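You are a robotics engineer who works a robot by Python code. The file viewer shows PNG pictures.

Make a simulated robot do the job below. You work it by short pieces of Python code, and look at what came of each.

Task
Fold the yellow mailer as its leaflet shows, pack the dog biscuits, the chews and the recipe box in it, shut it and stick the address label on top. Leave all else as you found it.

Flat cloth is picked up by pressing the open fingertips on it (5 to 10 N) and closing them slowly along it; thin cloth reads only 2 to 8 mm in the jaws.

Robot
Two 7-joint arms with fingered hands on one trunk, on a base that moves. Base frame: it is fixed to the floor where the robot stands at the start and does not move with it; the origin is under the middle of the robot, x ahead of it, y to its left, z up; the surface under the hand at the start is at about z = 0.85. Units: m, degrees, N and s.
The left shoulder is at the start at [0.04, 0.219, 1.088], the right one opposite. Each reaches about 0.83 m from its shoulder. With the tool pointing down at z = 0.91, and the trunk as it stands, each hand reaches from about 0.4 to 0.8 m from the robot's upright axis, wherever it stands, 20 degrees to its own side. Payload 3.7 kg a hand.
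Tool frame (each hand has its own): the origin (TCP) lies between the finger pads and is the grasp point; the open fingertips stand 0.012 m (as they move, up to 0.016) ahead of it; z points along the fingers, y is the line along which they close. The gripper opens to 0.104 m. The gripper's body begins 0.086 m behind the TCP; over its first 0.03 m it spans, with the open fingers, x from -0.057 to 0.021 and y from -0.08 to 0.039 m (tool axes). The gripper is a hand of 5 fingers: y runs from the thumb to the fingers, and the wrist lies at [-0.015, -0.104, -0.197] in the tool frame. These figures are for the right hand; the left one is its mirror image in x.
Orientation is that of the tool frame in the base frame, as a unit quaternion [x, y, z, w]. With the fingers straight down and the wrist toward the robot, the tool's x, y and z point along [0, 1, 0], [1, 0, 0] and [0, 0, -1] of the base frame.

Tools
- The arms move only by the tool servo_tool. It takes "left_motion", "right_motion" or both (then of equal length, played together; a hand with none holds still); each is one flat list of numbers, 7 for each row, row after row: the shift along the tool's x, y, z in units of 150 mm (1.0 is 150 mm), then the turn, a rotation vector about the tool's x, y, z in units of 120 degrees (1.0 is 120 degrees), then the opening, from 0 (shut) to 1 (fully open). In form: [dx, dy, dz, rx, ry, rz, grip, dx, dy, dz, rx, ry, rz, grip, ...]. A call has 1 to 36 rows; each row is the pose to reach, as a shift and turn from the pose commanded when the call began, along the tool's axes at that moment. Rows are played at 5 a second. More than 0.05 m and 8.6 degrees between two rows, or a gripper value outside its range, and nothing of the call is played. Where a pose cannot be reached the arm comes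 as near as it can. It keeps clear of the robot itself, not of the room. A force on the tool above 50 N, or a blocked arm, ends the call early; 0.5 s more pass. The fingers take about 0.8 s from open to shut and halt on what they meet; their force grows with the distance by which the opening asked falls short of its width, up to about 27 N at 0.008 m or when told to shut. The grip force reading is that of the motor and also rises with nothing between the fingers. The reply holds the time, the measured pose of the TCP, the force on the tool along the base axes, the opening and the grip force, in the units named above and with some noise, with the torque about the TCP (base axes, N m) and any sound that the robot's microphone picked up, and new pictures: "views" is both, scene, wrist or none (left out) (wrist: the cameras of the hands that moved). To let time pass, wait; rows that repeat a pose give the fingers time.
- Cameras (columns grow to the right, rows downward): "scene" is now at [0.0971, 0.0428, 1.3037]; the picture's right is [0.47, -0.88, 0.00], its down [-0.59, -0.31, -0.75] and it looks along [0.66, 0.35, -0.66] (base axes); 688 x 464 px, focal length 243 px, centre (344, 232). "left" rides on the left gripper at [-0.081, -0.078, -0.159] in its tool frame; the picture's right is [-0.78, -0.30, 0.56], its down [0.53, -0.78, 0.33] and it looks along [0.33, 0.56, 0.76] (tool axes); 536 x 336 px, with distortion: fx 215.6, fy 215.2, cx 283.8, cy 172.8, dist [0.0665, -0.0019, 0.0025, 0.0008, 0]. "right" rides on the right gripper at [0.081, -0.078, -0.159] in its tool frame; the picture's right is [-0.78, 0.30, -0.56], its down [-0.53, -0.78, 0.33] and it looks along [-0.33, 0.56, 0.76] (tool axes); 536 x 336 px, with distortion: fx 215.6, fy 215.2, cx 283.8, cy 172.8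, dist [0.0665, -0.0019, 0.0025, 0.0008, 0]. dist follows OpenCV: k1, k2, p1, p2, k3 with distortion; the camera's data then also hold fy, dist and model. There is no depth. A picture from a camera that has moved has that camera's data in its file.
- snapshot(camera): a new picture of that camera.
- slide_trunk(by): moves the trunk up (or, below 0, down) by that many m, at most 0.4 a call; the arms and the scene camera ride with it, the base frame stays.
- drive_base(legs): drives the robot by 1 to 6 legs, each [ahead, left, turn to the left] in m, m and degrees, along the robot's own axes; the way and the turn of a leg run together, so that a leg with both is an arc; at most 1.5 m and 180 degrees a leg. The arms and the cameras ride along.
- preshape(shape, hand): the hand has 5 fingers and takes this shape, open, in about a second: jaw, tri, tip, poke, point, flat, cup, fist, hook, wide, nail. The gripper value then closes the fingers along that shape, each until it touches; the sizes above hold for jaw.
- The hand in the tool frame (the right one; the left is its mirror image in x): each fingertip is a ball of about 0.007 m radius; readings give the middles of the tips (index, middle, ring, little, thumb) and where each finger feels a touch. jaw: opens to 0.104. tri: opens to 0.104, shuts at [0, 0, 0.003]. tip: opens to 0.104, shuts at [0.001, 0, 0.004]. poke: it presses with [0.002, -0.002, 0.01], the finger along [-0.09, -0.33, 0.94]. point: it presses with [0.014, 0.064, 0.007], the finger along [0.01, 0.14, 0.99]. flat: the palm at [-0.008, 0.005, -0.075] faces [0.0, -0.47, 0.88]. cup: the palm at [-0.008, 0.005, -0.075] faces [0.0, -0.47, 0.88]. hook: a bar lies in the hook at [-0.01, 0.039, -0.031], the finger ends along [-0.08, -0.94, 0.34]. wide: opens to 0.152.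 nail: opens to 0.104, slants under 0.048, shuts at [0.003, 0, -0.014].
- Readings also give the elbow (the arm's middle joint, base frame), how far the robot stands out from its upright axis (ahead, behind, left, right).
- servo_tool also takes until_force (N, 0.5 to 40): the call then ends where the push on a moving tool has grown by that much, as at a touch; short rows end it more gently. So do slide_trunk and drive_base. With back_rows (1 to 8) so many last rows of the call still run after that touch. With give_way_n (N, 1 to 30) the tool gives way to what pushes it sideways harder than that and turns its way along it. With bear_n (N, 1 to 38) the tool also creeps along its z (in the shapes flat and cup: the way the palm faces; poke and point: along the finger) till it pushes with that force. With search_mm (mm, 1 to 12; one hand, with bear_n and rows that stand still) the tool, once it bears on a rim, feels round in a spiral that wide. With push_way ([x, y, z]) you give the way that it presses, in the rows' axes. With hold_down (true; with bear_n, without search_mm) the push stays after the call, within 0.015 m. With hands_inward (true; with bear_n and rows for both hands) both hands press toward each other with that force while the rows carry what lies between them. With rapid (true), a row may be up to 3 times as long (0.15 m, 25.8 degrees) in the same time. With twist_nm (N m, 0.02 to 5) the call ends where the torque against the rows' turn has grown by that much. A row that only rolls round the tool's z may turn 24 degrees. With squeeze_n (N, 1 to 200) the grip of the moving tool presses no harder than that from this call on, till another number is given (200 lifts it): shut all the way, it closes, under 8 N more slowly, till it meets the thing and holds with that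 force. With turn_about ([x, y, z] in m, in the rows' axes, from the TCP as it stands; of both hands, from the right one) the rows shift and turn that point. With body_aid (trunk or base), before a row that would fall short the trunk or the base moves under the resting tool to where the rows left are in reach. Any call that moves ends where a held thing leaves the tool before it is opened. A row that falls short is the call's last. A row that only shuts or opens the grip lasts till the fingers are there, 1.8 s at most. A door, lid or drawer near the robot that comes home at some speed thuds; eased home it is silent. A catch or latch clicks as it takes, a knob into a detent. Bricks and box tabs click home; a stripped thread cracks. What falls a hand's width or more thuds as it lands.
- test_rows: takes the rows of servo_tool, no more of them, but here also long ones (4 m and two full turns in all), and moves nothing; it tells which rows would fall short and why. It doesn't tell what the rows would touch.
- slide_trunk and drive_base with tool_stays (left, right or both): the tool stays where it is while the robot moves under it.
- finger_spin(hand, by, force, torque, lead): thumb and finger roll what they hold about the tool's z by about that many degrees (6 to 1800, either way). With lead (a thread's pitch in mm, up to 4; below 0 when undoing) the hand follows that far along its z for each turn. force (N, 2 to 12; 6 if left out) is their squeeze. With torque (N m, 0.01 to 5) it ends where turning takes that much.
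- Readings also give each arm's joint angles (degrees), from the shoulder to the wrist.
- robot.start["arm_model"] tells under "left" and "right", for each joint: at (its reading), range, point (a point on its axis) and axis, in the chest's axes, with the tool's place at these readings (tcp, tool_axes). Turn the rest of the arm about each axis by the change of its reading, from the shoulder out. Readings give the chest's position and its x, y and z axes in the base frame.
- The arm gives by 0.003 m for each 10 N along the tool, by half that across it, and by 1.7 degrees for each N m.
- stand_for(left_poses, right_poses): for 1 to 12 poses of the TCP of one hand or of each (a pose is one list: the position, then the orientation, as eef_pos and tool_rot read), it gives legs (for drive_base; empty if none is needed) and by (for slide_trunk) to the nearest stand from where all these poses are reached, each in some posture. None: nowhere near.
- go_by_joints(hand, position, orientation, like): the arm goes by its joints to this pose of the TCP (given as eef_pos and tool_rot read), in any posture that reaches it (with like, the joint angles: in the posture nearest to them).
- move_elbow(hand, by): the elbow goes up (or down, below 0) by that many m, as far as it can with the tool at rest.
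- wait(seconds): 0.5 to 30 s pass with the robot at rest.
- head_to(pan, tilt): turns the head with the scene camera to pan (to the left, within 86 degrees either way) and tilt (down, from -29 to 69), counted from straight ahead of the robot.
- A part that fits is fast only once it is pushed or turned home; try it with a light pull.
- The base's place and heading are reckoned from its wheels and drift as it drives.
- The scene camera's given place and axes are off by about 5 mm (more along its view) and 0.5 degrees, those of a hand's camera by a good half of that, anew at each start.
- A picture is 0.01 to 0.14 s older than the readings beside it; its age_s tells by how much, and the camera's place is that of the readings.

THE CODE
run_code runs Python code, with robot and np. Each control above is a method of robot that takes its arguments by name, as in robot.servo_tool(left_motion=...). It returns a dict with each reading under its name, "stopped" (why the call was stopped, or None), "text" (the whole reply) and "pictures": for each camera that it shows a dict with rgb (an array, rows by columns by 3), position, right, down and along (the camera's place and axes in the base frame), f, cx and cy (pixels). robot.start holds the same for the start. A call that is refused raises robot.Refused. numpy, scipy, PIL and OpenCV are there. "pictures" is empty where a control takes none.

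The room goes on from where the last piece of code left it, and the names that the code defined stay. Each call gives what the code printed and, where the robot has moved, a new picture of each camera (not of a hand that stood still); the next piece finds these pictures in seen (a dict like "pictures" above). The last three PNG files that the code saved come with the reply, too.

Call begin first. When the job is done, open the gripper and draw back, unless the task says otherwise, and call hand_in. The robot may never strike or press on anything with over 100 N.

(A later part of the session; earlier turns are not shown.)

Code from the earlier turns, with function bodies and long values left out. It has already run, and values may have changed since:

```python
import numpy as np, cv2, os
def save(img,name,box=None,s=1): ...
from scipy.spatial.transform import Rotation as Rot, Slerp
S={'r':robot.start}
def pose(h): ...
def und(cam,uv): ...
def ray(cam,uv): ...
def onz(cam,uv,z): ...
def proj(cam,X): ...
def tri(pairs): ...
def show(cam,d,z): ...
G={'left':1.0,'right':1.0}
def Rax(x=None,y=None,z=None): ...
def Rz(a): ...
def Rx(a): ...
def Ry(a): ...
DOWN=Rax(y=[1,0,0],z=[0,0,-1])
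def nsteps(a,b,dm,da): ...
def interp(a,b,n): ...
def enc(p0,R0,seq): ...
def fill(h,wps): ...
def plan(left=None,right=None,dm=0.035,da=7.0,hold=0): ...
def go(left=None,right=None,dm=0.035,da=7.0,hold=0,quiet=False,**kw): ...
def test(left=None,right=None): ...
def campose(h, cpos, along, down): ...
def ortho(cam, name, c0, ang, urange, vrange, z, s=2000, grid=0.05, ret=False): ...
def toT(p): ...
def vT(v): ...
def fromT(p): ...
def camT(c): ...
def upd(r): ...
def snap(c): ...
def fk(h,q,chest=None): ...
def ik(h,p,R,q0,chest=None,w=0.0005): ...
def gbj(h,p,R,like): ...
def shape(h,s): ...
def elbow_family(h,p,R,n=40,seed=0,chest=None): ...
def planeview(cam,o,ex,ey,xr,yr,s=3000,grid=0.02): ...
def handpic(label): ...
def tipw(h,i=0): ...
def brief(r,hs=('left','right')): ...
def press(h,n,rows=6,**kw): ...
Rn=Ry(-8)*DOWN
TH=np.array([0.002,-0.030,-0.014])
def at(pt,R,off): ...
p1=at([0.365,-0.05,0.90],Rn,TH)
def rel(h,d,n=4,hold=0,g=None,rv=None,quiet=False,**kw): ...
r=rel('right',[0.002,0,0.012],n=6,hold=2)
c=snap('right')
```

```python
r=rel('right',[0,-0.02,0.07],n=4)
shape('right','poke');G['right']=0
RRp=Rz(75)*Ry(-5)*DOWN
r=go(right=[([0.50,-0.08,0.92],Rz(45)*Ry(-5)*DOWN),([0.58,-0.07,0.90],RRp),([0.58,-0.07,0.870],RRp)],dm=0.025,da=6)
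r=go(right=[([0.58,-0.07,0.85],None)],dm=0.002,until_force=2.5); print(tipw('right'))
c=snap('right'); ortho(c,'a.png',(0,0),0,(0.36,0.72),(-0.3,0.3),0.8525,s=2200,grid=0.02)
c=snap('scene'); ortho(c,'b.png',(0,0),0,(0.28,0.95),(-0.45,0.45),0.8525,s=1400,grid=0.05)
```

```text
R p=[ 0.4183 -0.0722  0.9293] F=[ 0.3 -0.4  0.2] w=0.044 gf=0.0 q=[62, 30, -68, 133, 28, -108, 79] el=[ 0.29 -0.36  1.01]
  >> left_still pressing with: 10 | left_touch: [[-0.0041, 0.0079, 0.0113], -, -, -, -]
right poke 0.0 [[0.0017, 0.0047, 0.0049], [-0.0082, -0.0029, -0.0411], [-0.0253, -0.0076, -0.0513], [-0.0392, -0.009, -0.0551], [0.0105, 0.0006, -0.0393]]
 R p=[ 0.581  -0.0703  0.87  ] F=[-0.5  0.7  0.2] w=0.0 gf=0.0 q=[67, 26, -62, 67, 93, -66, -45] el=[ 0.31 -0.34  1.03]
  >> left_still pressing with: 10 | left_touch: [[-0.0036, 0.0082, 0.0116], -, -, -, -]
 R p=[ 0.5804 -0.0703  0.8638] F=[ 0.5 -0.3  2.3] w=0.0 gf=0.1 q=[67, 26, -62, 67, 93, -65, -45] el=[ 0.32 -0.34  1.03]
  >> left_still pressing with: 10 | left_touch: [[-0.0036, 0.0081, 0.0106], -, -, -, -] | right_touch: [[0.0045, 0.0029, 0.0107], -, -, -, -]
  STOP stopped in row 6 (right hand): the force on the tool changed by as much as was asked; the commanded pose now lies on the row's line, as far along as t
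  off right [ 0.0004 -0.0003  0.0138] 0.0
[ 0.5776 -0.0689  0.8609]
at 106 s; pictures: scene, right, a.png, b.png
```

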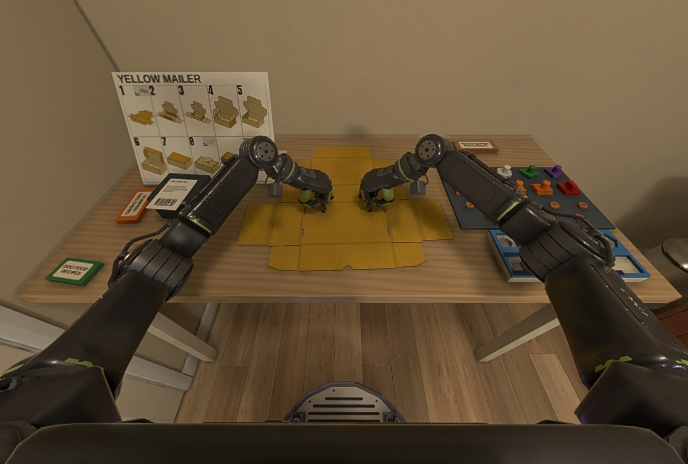

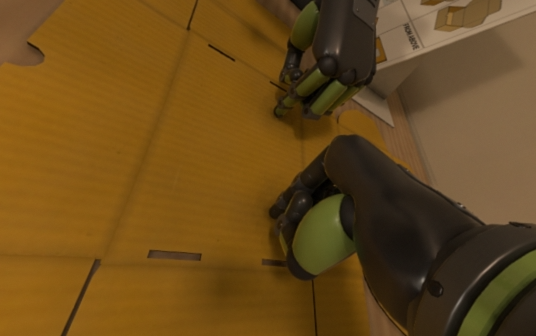

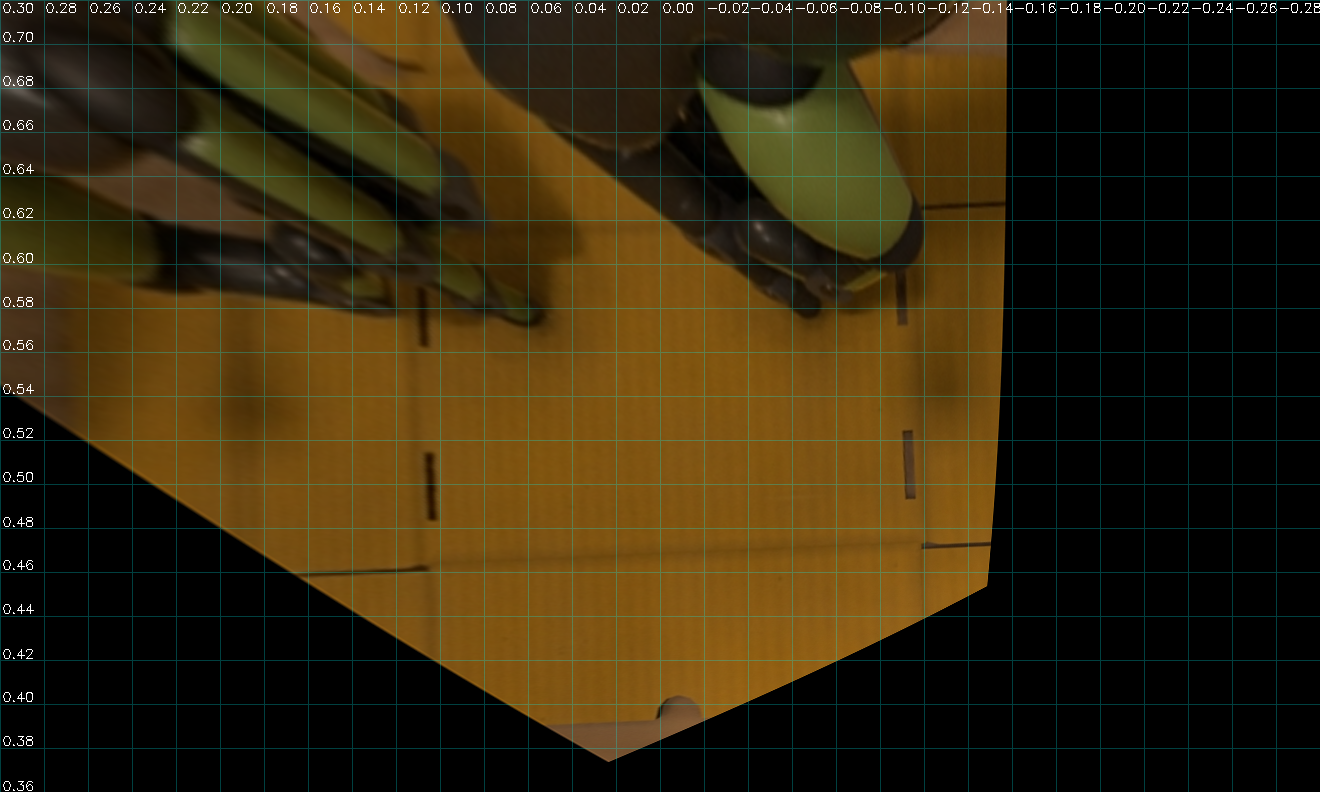

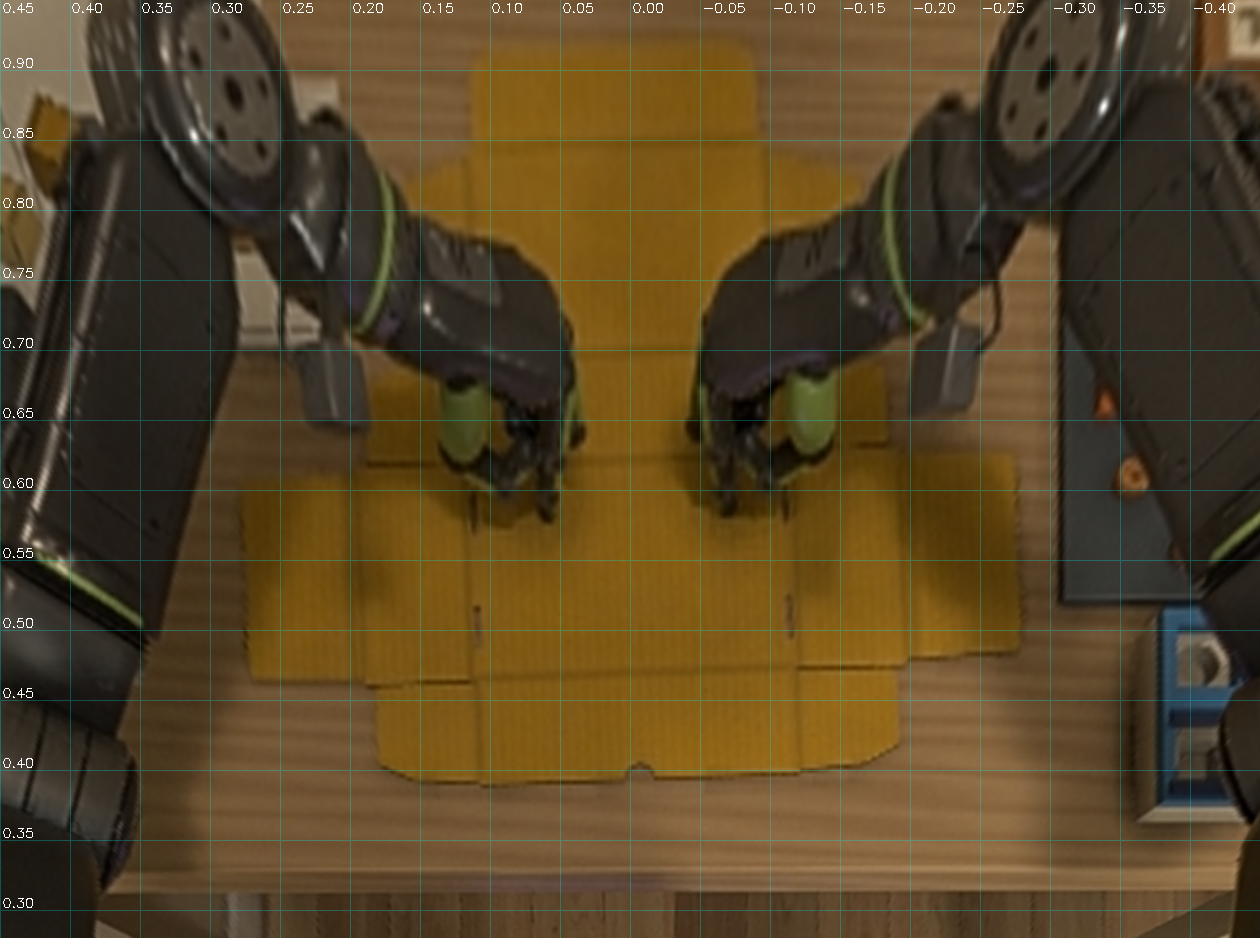

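```python
def both(dl,dr,n=4,hold=0,quiet=False,**kw):
    a={}
    for h,d in (('left',dl),('right',dr)):
        p,R=pose(h); seq=interp((p,R,G[h]),(p+np.array(d,float),R,G[h]),n); seq+=[seq[-1]]*hold
        a[h+'_motion']=enc(p,R,seq)
    r=upd(robot.servo_tool(**a,**kw))
    if not quiet: brief(r)
    return r
r=both([0,0,0],[0,0,0],n=5,bear_n=5,push_way=[0,0,1])
r=both([-0.08+0.003,0.005,0],[-0.08-0.003,0.005,0],n=12,hold=2,bear_n=5,push_way=[0,0,1])
c=snap('scene'); ortho(c,'b.png',(0,0),0,(0.2,0.95),(-0.45,0.45),0.8525,s=1400,grid=0.05)
```

```text
L p=[0.5769 0.0653 0.8638] F=[1.8 0.3 3.3] w=0.0 gf=0.1 q=[58, 21, -45, 69, 78, -74, -44] el=[0.3  0.32 0.99]
 R p=[ 0.5803 -0.0698  0.8636] F=[-1.3 -1.8  4.1] w=0.0 gf=0.1 q=[66, 26, -62, 67, 93, -65, -45] el=[ 0.31 -0.34  1.03]
  >> left_mean force: [1.86, 0.69, 6.07] | left_touch: [[-0.0035, 0.0092, 0.0111], -, -, -, -] | right_mean force: [-0.24, -0.1, 4.01] | right_touch: [[0.0054, 0.0031, 0.0113], -, -, -, -]
 L p=[0.4995 0.0713 0.8633] F=[ 2.1 -0.6  5.8] w=0.0 gf=0.1 q=[49, 30, -44, 93, 76, -74, -32] el=[0.26 0.37 0.96]
 R p=[ 0.4995 -0.0635  0.8638] F=[2.1 0.7 5.7] w=0.0 gf=0.0 q=[60, 36, -62, 93, 86, -61, -30] el=[ 0.28 -0.39  1.01]
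  >> left_mean force: [1.59, 0.11, 5.18] | left_touch: [[-0.0039, 0.0075, 0.0109], -, -, -, -] | right_mean force: [1.74, 0.4, 5.07] | right_touch: [[0.0049, 0.0046, 0.0107], -, -, -, -]
at 111 s; pictures: scene, right, left, b.png
```

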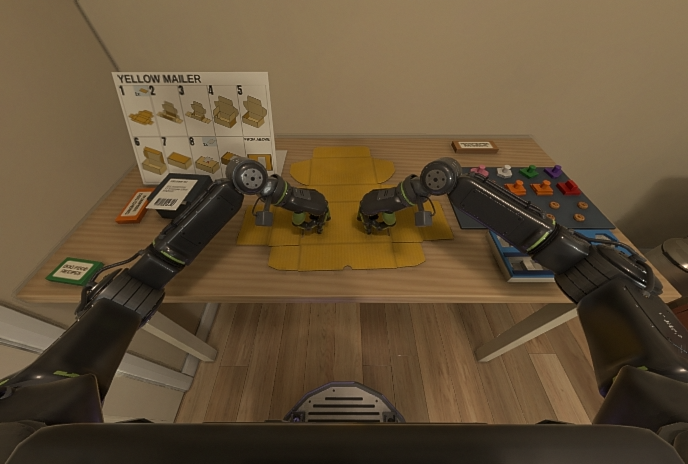

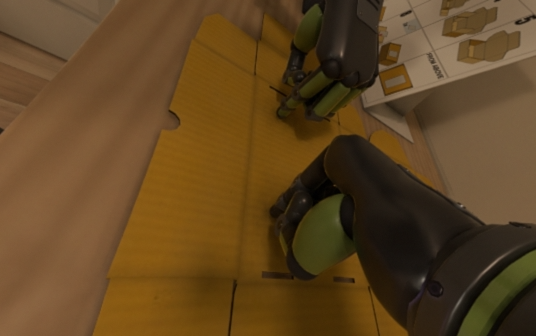

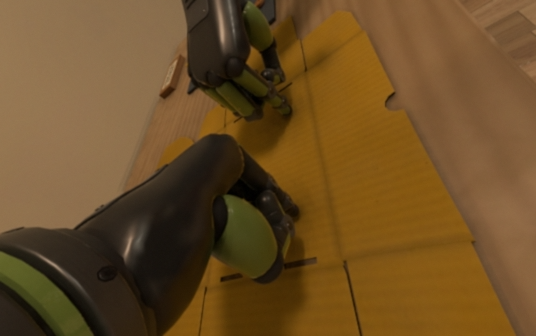

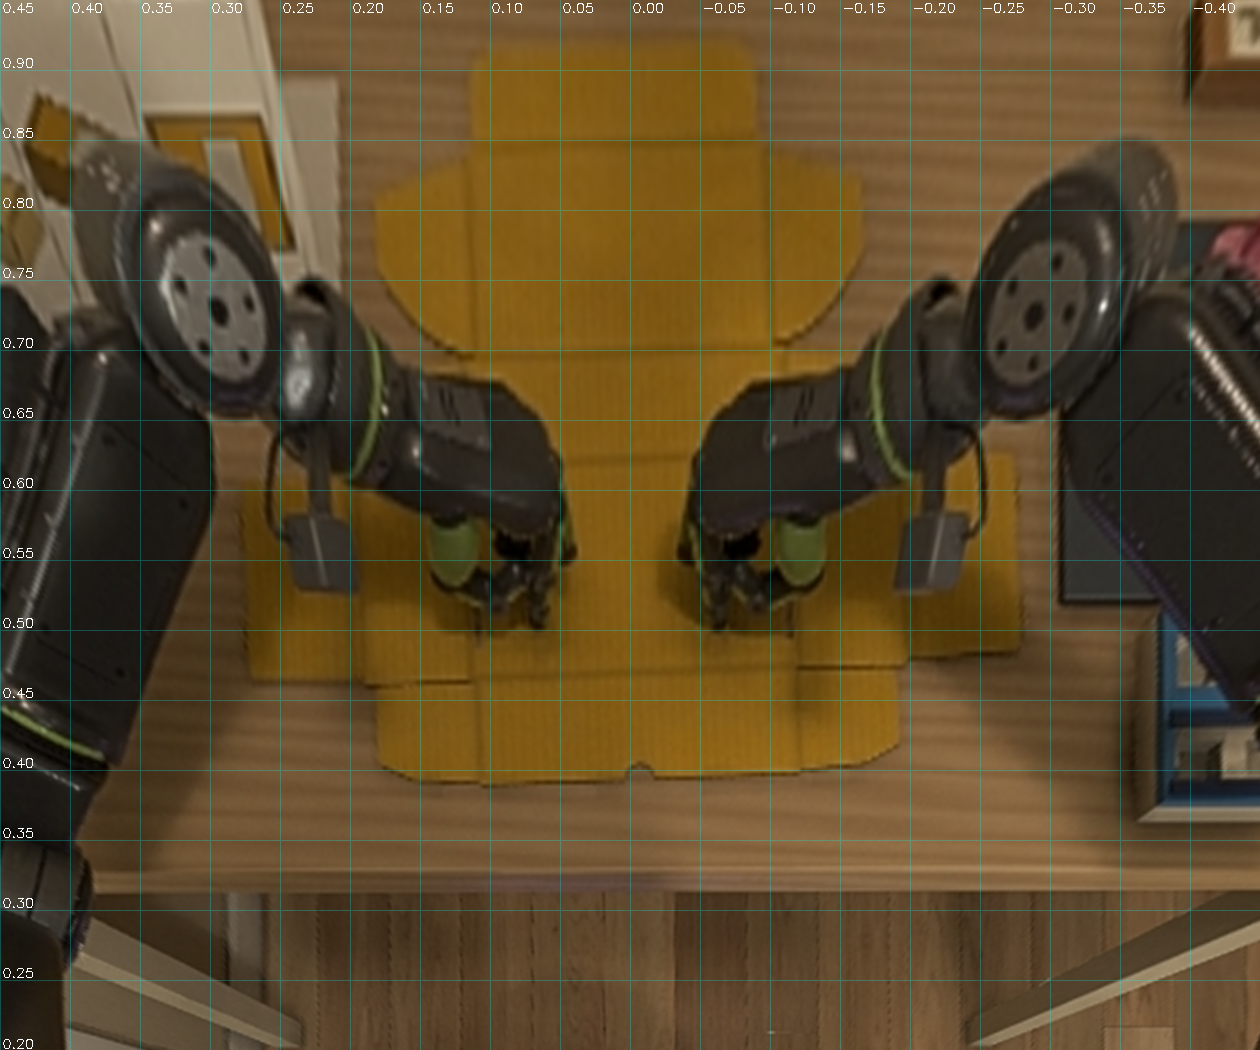

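```python
r=both([0,0.06,0.05],[0,-0.06,0.05],n=4)
for h in ('left','right'):
    upd(robot.preshape(shape='point',hand=h)); G[h]=0
print(S['r']['left_fingertips'],S['r']['right_fingertips'])
PT={'left':np.array([-0.0143,0.067,-0.002]),'right':np.array([0.0143,0.067,-0.002])}
RLp=Rz(-55)*Ry(-10)*DOWN; RRp=Rz(55)*Ry(-10)*DOWN
r=go(left=[(at([0.59,0.07,0.90],RLp,PT['left']),RLp),(at([0.59,0.07,0.868],RLp,PT['left']),RLp)],right=[(at([0.596,-0.07,0.90],RRp,PT['right']),RRp),(at([0.596,-0.07,0.868],RRp,PT['right']),RRp)],dm=0.02,da=6)
print(tipw('left'),tipw('right'))
r=both([0,0,0],[0,0,0],n=10,bear_n=4,push_way=[0,-0.17,0.985])
print(tipw('left'),tipw('right'))
r=both([-0.03+0.003,0.0,0],[-0.03-0.003,0.0,0],n=8,hold=2,bear_n=4,push_way=[0,-0.17,0.985])
print(tipw('left'),tipw('right'))
c=snap('scene'); ortho(c,'b.png',(0,0),0,(0.2,0.95),(-0.45,0.45),0.8525,s=1400,grid=0.05)
```

```text
L p=[0.5003 0.1302 0.9093] F=[-0.3  0.2  0.3] w=0.0 gf=0.2 q=[52, 37, -39, 94, 84, -80, -35] el=[0.25 0.4  0.98]
 R p=[ 0.4973 -0.1235  0.9091] F=[ 0.2 -0.4  0.3] w=0.0 gf=0.1 q=[63, 44, -58, 95, 94, -68, -34] el=[ 0.26 -0.43  1.04]
[[-0.0136, 0.0624, 0.0], [0.0095, -0.0071, -0.0579], [0.0255, -0.0103, -0.0634], [0.0375, -0.0085, -0.0668], [-0.0175, 0.0308, -0.0271]] [[0.0144, 0.0631, 0.0014], [-0.0086, -0.0087, -0.0518], [-0.0248, -0.011, -0.057], [-0.0383, -0.0109, -0.0619], [0.019, 0.0344, -0.0269]]
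 L p=[0.5631 0.1321 0.8538] F=[ 0.2 -0.9  0. ] w=0.0 gf=0.0 q=[46, 33, -38, 87, 71, -65, -26] el=[0.24 0.38 0.96]
 R p=[ 0.5712 -0.1325  0.8565] F=[-0.5 -0.4  0.7] w=0.0 gf=0.0 q=[58, 41, -59, 85, 83, -52, -24] el=[ 0.26 -0.41  1.01]
[0.5873 0.074  0.8645] [ 0.5943 -0.0771  0.8636]
 L p=[0.5627 0.1324 0.8473] F=[-0.1  0.4  3.6] w=0.0 gf=0.1 q=[45, 33, -38, 86, 71, -63, -27] el=[0.24 0.38 0.95]
 R p=[ 0.5714 -0.1334  0.8463] F=[-1.  -1.1  3.8] w=0.0 gf=0.0 q=[57, 41, -59, 84, 83, -51, -25] el=[ 0.26 -0.41  1.  ]
  >> left_mean force: [-0.31, 0.24, 1.83] | left_touch: [[-0.0135, 0.0618, 0.0047], -, -, -, -] | right_mean force: [-0.02, -0.39, 1.2] | right_touch: [[0.0137, 0.0628, 0.0047], -, -, -, -]
[0.5874 0.0741 0.8588] [ 0.5954 -0.0738  0.8581]
 L p=[0.5375 0.1323 0.8464] F=[1.2 0.8 4.7] w=0.0 gf=0.0 q=[42, 36, -38, 94, 70, -63, -23] el=[0.22 0.4  0.95]
 R p=[ 0.5396 -0.1314  0.8466] F=[0.7 0.6 3.3] w=0.0958 gf=0.0 q=[54, 45, -59, 94, 80, -49, -19] el=[ 0.24 -0.43  1.  ]
  >> left_mean force: [1.6, 0.31, 4.82] | left_touch: [[-0.0137, 0.0621, 0.0051], -, -, -, -] | right_mean force: [1.48, 1.01, 4.1] | right_touch: [[0.014, 0.0622, 0.0044], -, -, -, -]
[0.5612 0.0745 0.8581] [ 0.5642 -0.0733  0.8581]
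at 123 s; pictures: scene, right, left, b.png
```

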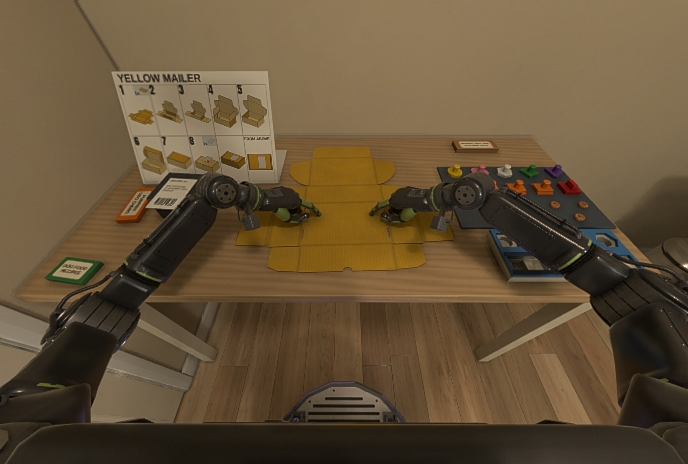

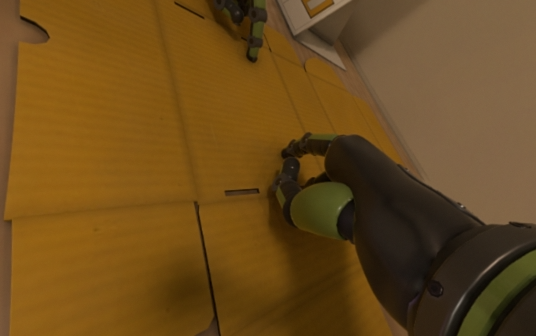

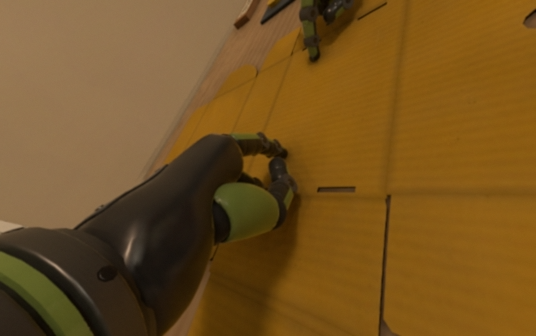

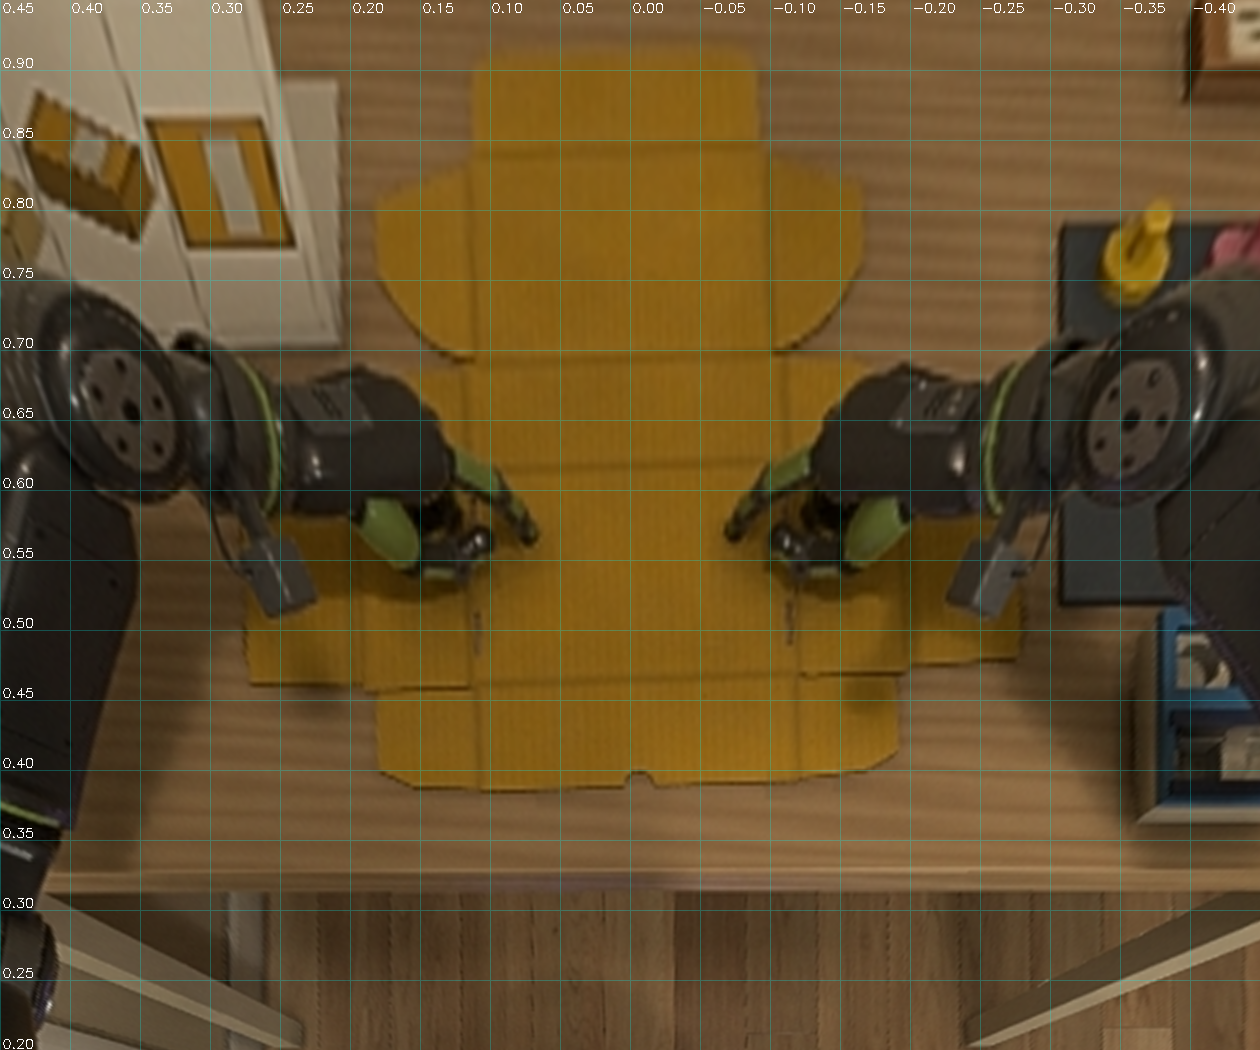

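```python
r=both([0,0.0,0.05],[0,0,0.05],n=3,quiet=True)
r=upd(robot.move_elbow(hand='left',by=0.05))
PT={'left':np.array([-0.0138,0.063,0.0]),'right':np.array([0.0142,0.063,0.001])}
RLp=Rz(-25)*DOWN; RRp=Rz(25)*DOWN
def tipgo(h,pt,R): return (at(pt,R,PT[h]),R)
r=go(left=[tipgo('left',[0.625,0.238,0.91],RLp),tipgo('left',[0.625,0.238,0.868],RLp)],right=[tipgo('right',[0.642,-0.228,0.91],RRp),tipgo('right',[0.642,-0.228,0.868],RRp)],dm=0.02,da=6)
print(tipw('left'),tipw('right'))
for h in ('left','right'):
    r=rel(h,[0,0,-0.02],n=10,until_force=2); print(tipw(h))
c=snap('scene'); ortho(c,'b.png',(0,0),0,(0.2,0.95),(-0.45,0.45),0.8525,s=1400,grid=0.05)
```

```text
L p=[0.5748 0.2782 0.868 ] F=[-0.5  0.7  0.5] w=0.0957 gf=0.1 q=[57, 52, -53, 88, 67, -61, 4] el=[0.22 0.46 1.03]
 R p=[ 0.5908 -0.266   0.8695] F=[0.  0.  0.1] w=0.0958 gf=0.0 q=[62, 50, -59, 85, 69, -60, 5] el=[ 0.24 -0.45  1.04]
[0.6254 0.2397 0.8685] [ 0.6413 -0.2271  0.8703]
 L p=[0.5749 0.277  0.856 ] F=[-0.5 -0.   2.3] w=0.0002 gf=0.1 q=[56, 52, -55, 88, 67, -59, 4] el=[0.22 0.46 1.03]
  >> left_touch: [[-0.0144, 0.0615, 0.0052], -, -, -, -]
  STOP stopped in row 9 (left hand): the force on the tool changed by as much as was asked; the commanded pose now lies on the row's line, as far along as th
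[0.6252 0.2373 0.8562]
 R p=[ 0.5909 -0.2648  0.8552] F=[-0.5 -0.7  1.7] w=0.0958 gf=0.1 q=[60, 49, -59, 84, 68, -58, 5] el=[ 0.24 -0.45  1.04]
  >> left_touch: [[-0.0142, 0.0625, 0.0066], -, -, -, -] | right_touch: [[0.014, 0.0629, 0.0062], -, -, -, -]
  STOP stopped in row 9 (right hand): the force on the tool changed by as much as was asked; the commanded pose now lies on the row's line, as far along as t
[ 0.6422 -0.2255  0.8554]
at 132 s; pictures: scene, right, left, b.png
```

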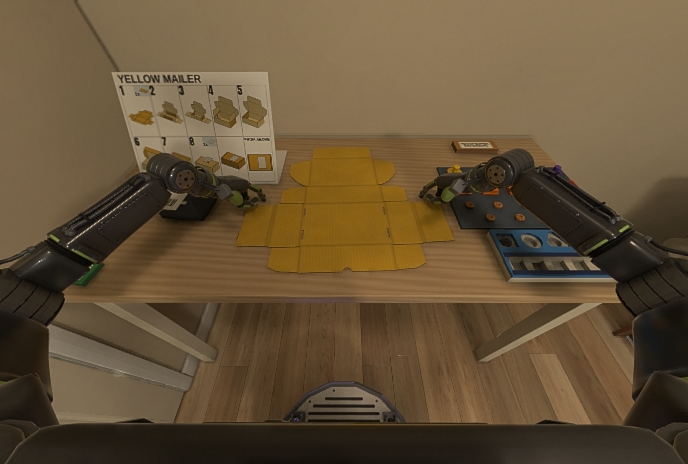

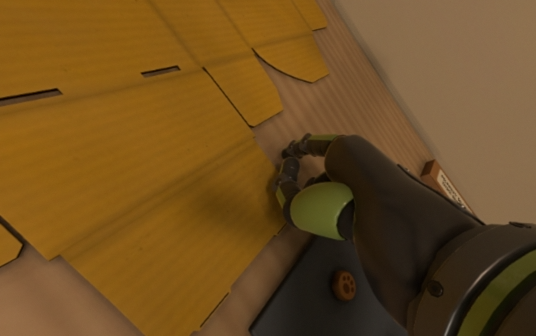

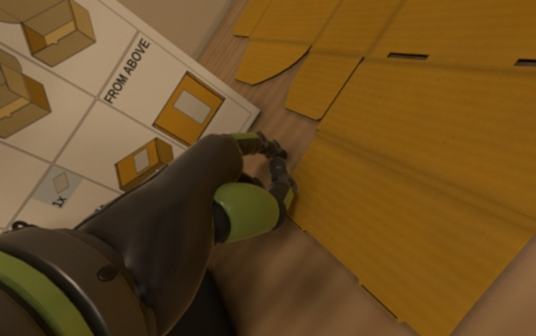

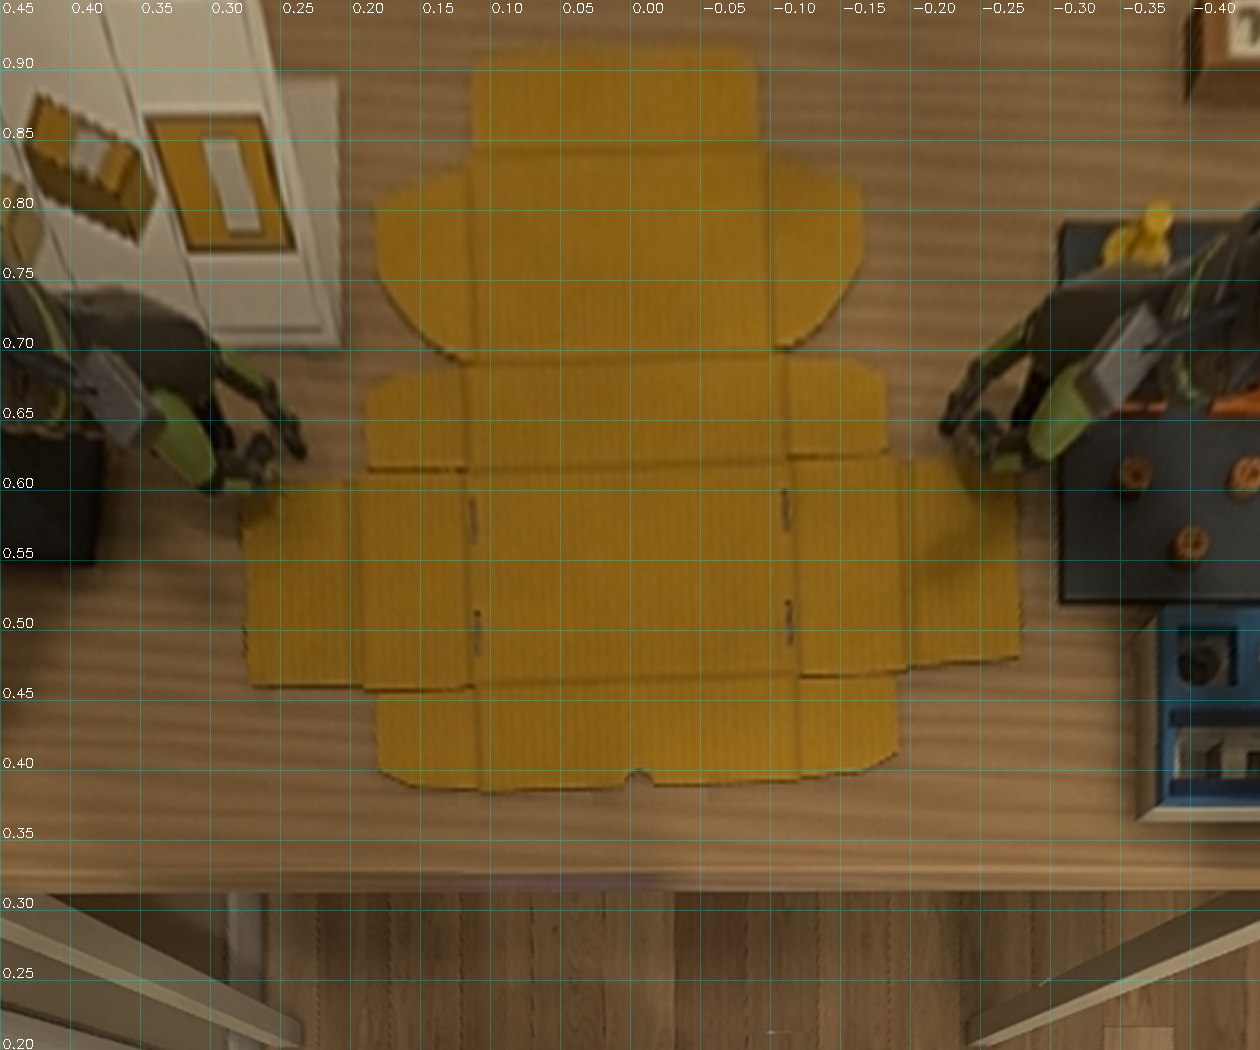

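```python
r=both([-0.075,0.0,0],[-0.092,0.0,0],n=16,hold=1,bear_n=1.2,push_way=[0,0,1])
print(tipw('left'),tipw('right'))
c=snap('scene'); ortho(c,'b.png',(0,0),0,(0.2,0.95),(-0.45,0.45),0.8525,s=1400,grid=0.05)
```

```text
L p=[0.4997 0.2768 0.8546] F=[ 0.7 -0.8  1.4] w=0.0962 gf=0.0 q=[48, 63, -53, 106, 64, -57, 14] el=[0.16 0.5  1.04]
 R p=[ 0.4987 -0.2652  0.8556] F=[ 0.7 -0.8  2.3] w=0.0 gf=0.0 q=[52, 63, -58, 107, 64, -57, 17] el=[ 0.17 -0.49  1.05]
  >> left_touch: [[-0.0145, 0.0617, 0.0049], -, -, -, -] | right_touch: [[0.0138, 0.062, 0.0053], -, -, -, -]
[0.5497 0.2376 0.8559] [ 0.5503 -0.2262  0.8556]
at 136 s; pictures: scene, right, left, b.png
```

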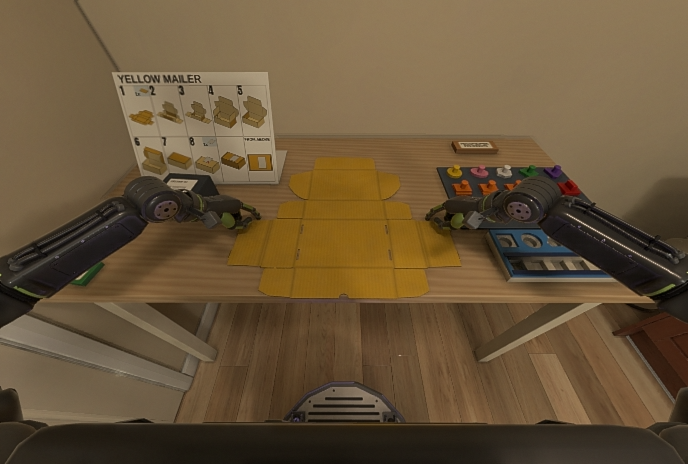

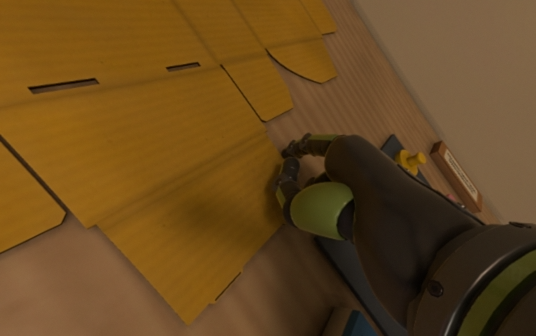

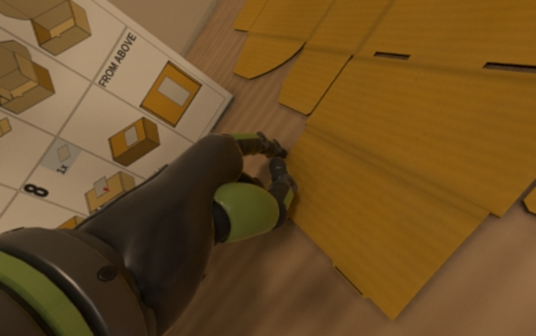

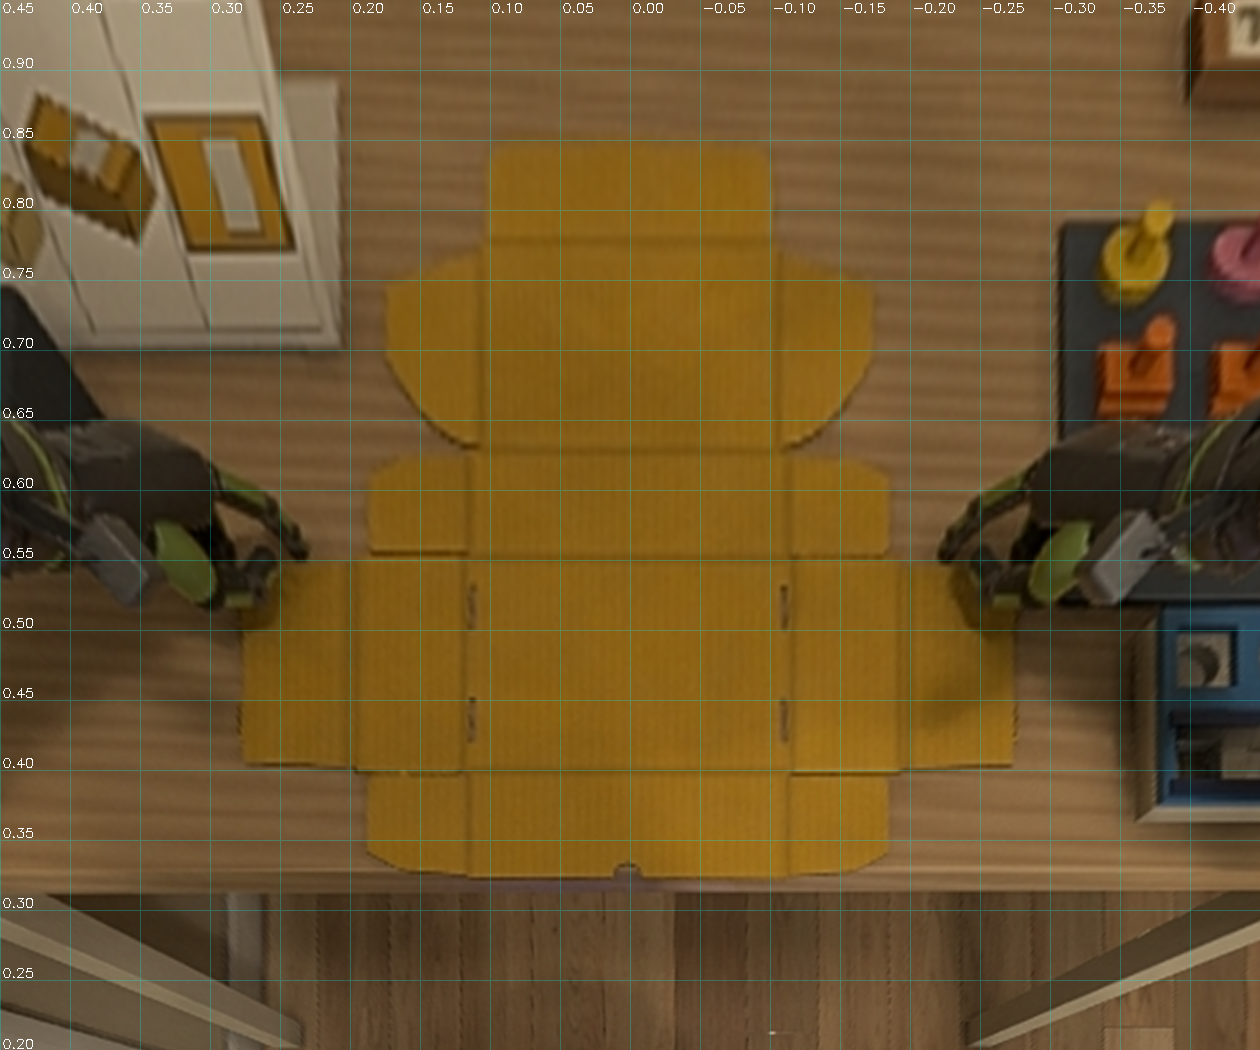

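```python
r=both([-0.097,0.004,0],[-0.097,0.004,0],n=18,hold=1,bear_n=1.2,push_way=[0,0,1])
print(tipw('left'),tipw('right'))
r=both([0.008,0,0.01],[0.008,0,0.01],n=2,quiet=True)
r=both([0.03,0,0.10],[0.03,0,0.10],n=5,quiet=True)
r=upd(robot.drive_base(legs=[[-0.13,0,0]])); brief(r); print(toT(r['robot x, y, heading'][:2]+[0]),r['robot x, y, heading'])
c=snap('scene'); ortho(c,'b.png',(0,0),0,(0.15,0.85),(-0.45,0.45),0.8525,s=1400,grid=0.05)
```

```text
L p=[0.4035 0.2824 0.8558] F=[-0.8  0.1  2.7] w=0.0001 gf=0.2 q=[38, 80, -52, 126, 60, -49, 25] el=[0.09 0.53 1.09]
 R p=[ 0.4021 -0.2619  0.8557] F=[1.  0.3 2. ] w=0.0959 gf=0.0 q=[44, 78, -57, 128, 58, -52, 30] el=[ 0.11 -0.52  1.08]
  >> left_touch: [[-0.0131, 0.0627, 0.0053], -, -, -, -] | right_touch: [[0.0136, 0.0611, 0.0044], -, -, -, -]
[0.4535 0.2432 0.8573] [ 0.4521 -0.224   0.856 ]
 L p=[0.3106 0.2818 0.9645] F=[-0.3  0.7  0.1] w=0.0959 gf=0.1 q=[54, 73, -44, 121, 76, -70, 19] el=[0.   0.52 1.09]
 R p=[ 0.3097 -0.2629  0.9654] F=[-0.2  0.5 -0.1] w=0.0959 gf=0.0 q=[59, 72, -48, 122, 75, -71, 23] el=[ 0.02 -0.51  1.09]
[-0.1342 -0.0032  0.    ] [-0.0058, -0.1377, 11.1]
at 145 s; pictures: scene, right, left, b.png
```

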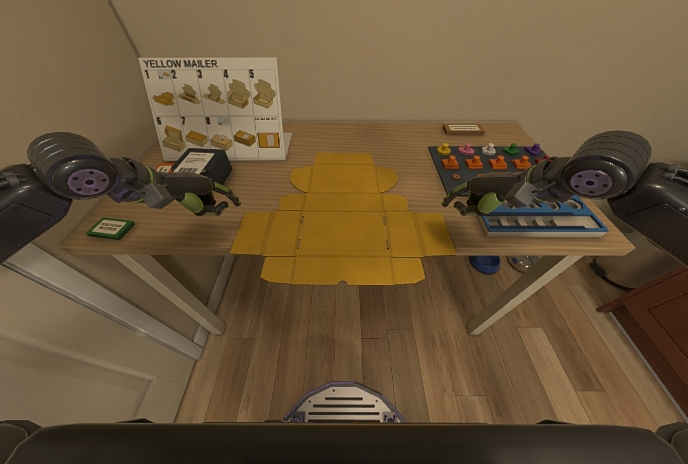

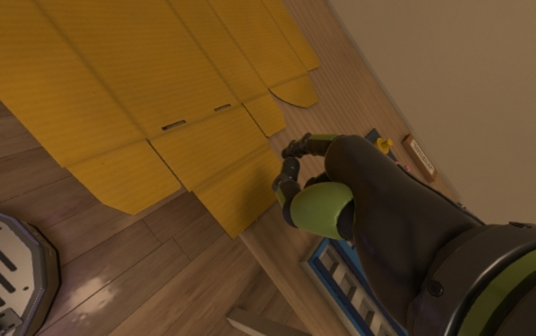

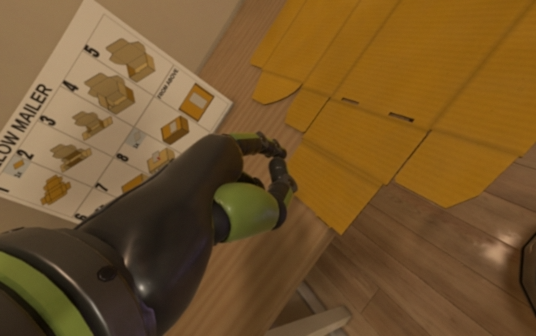

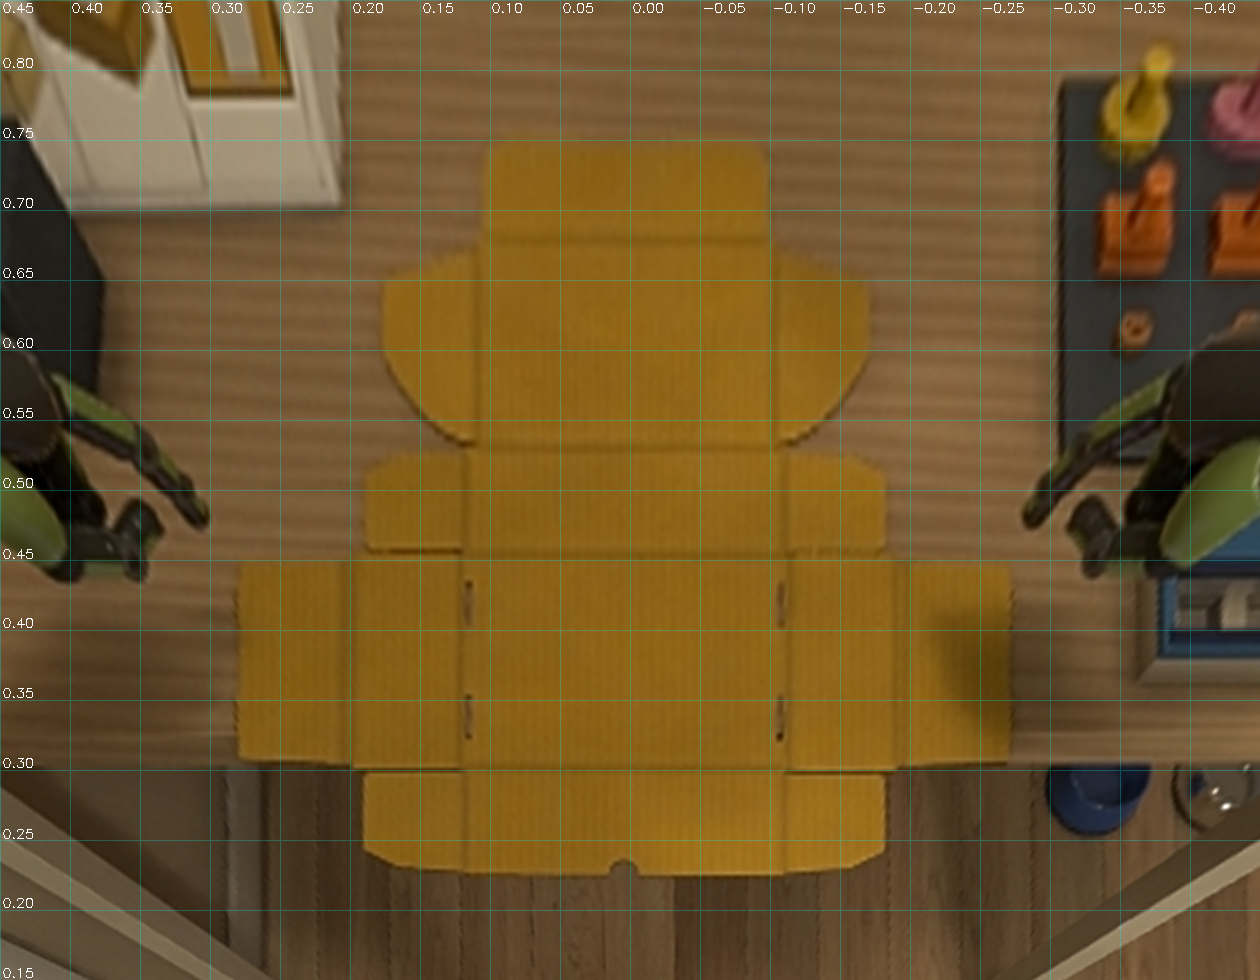

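```python
shape('left','poke');G['left']=0
shape('right','nail')
PK={'left':np.array([-0.002,0.005,0.0035]),'right':np.array([0.002,0.005,0.0035])}
RLp=Rz(-80)*Ry(-20)*DOWN
Rn=Rz(10)*Ry(-22)*DOWN
r=go(left=[(at([0.40,0.12,0.94],RLp,PK['left']),RLp),(at([0.405,0.06,0.87],RLp,PK['left']),RLp)],right=[(at([0.22,-0.12,0.95],Rn,TH),Rn,0.42),(at([0.20,-0.035,0.90],Rn,TH),Rn,0.42)],dm=0.025,da=6)
r=rel('left',[0,0,-0.02],n=10,until_force=2.5); print(tipw('left'))
def hold(h,n):
    R=pose(h)[1]; return press(h,n,hold_down=True,push_way=[float(v) for v in R.inv().apply([0,0,-1])])
r=hold('left',15)
print(ik('right',at([0.20,-0.035,0.838],Rn,TH),Rn,S['r']['right_joint angles']))
r=go(right=[(at([0.205,-0.035,0.838],Rn,TH),Rn,0.42)],dm=0.015); print(tipw('right',4),tipw('right',0))
c=snap('right'); ortho(c,'b.png',(0,0),0,(0.18,0.5),(-0.15,0.3),0.8525,s=2400,grid=0.02)
```

```text
left poke 0.0 [[-0.0022, 0.003, 0.0043], [0.0096, -0.0025, -0.0444], [0.0254, -0.0067, -0.0499], [0.0374, -0.0096, -0.0567], [-0.0115, 0.001, -0.0393]]
right nail 0.0992 [[0.0018, 0.0581, 0.0012], [-0.0091, -0.0045, -0.0478], [-0.0247, -0.0083, -0.0567], [-0.0374, -0.0094, -0.0638], [0.0023, -0.0524, 0.0044]]
 L p=[0.3736 0.1719 0.9475] F=[ 0.1 -0.5 -0.6] w=0.0 gf=0.0 q=[54, 51, -44, 99, 96, -64, -30] el=[0.09 0.46 1.03]
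 R p=[ 0.2783 -0.172   0.9568] F=[0.1 0.3 0.1] w=0.0646 gf=15.3 q=[53, 63, -52, 144, 41, -78, 58] el=[ 0.04 -0.5   1.05]
  >> right hand out of reach, approached as far as the arm can: row 7 (row 7: joint 4 at its end (1 is at the shoulder); short by 0.014 m and 2.0 degrees)
  off left [-0.0323  0.1058  0.0759] 17.3
  off right [ 0.0454 -0.1407  0.0585] 10.3
 L p=[0.3744 0.1721 0.9279] F=[ 0.   0.  -0.6] w=0.0 gf=0.1 q=[52, 52, -44, 98, 96, -63, -31] el=[0.08 0.46 1.02]
[0.3735 0.1695 0.9255]
 L p=[0.3731 0.173  0.8922] F=[ 0.6 -0.8  0.1] w=0.0 gf=0.1 q=[48, 51, -44, 97, 95, -60, -35] el=[0.07 0.45 1.  ]
  >> left_mean force: [0.15, -0.12, -0.18] | left_still pressing with: 15 | right_mean force: [-0.17, 0.06, 0.07]
(array([ 34.8,  29.5, -80.3, 136.6, -17.4, -95. ,  71.6]), 0.0, 0.0, array([ 0.078, -0.359,  0.902]))
 R p=[ 0.277  -0.1681  0.9517] F=[0.5 0.5 0.3] w=0.0416 gf=0.1 q=[52, 62, -53, 144, 39, -79, 58] el=[ 0.05 -0.49  1.04]
  >> left_still pressing with: 15 | right hand out of reach, approached as far as the arm can: row 1 (row 1: joint 4 at its end (1 is at the shoulder); short by 0.008 m and 1.0 degrees)
  off right [ 0.0391 -0.1368  0.1154] 10.3
[ 0.2464 -0.1757  0.9585] [ 0.2987 -0.1609  0.9717]
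at 155 s; pictures: scene, right, left, b.png
```

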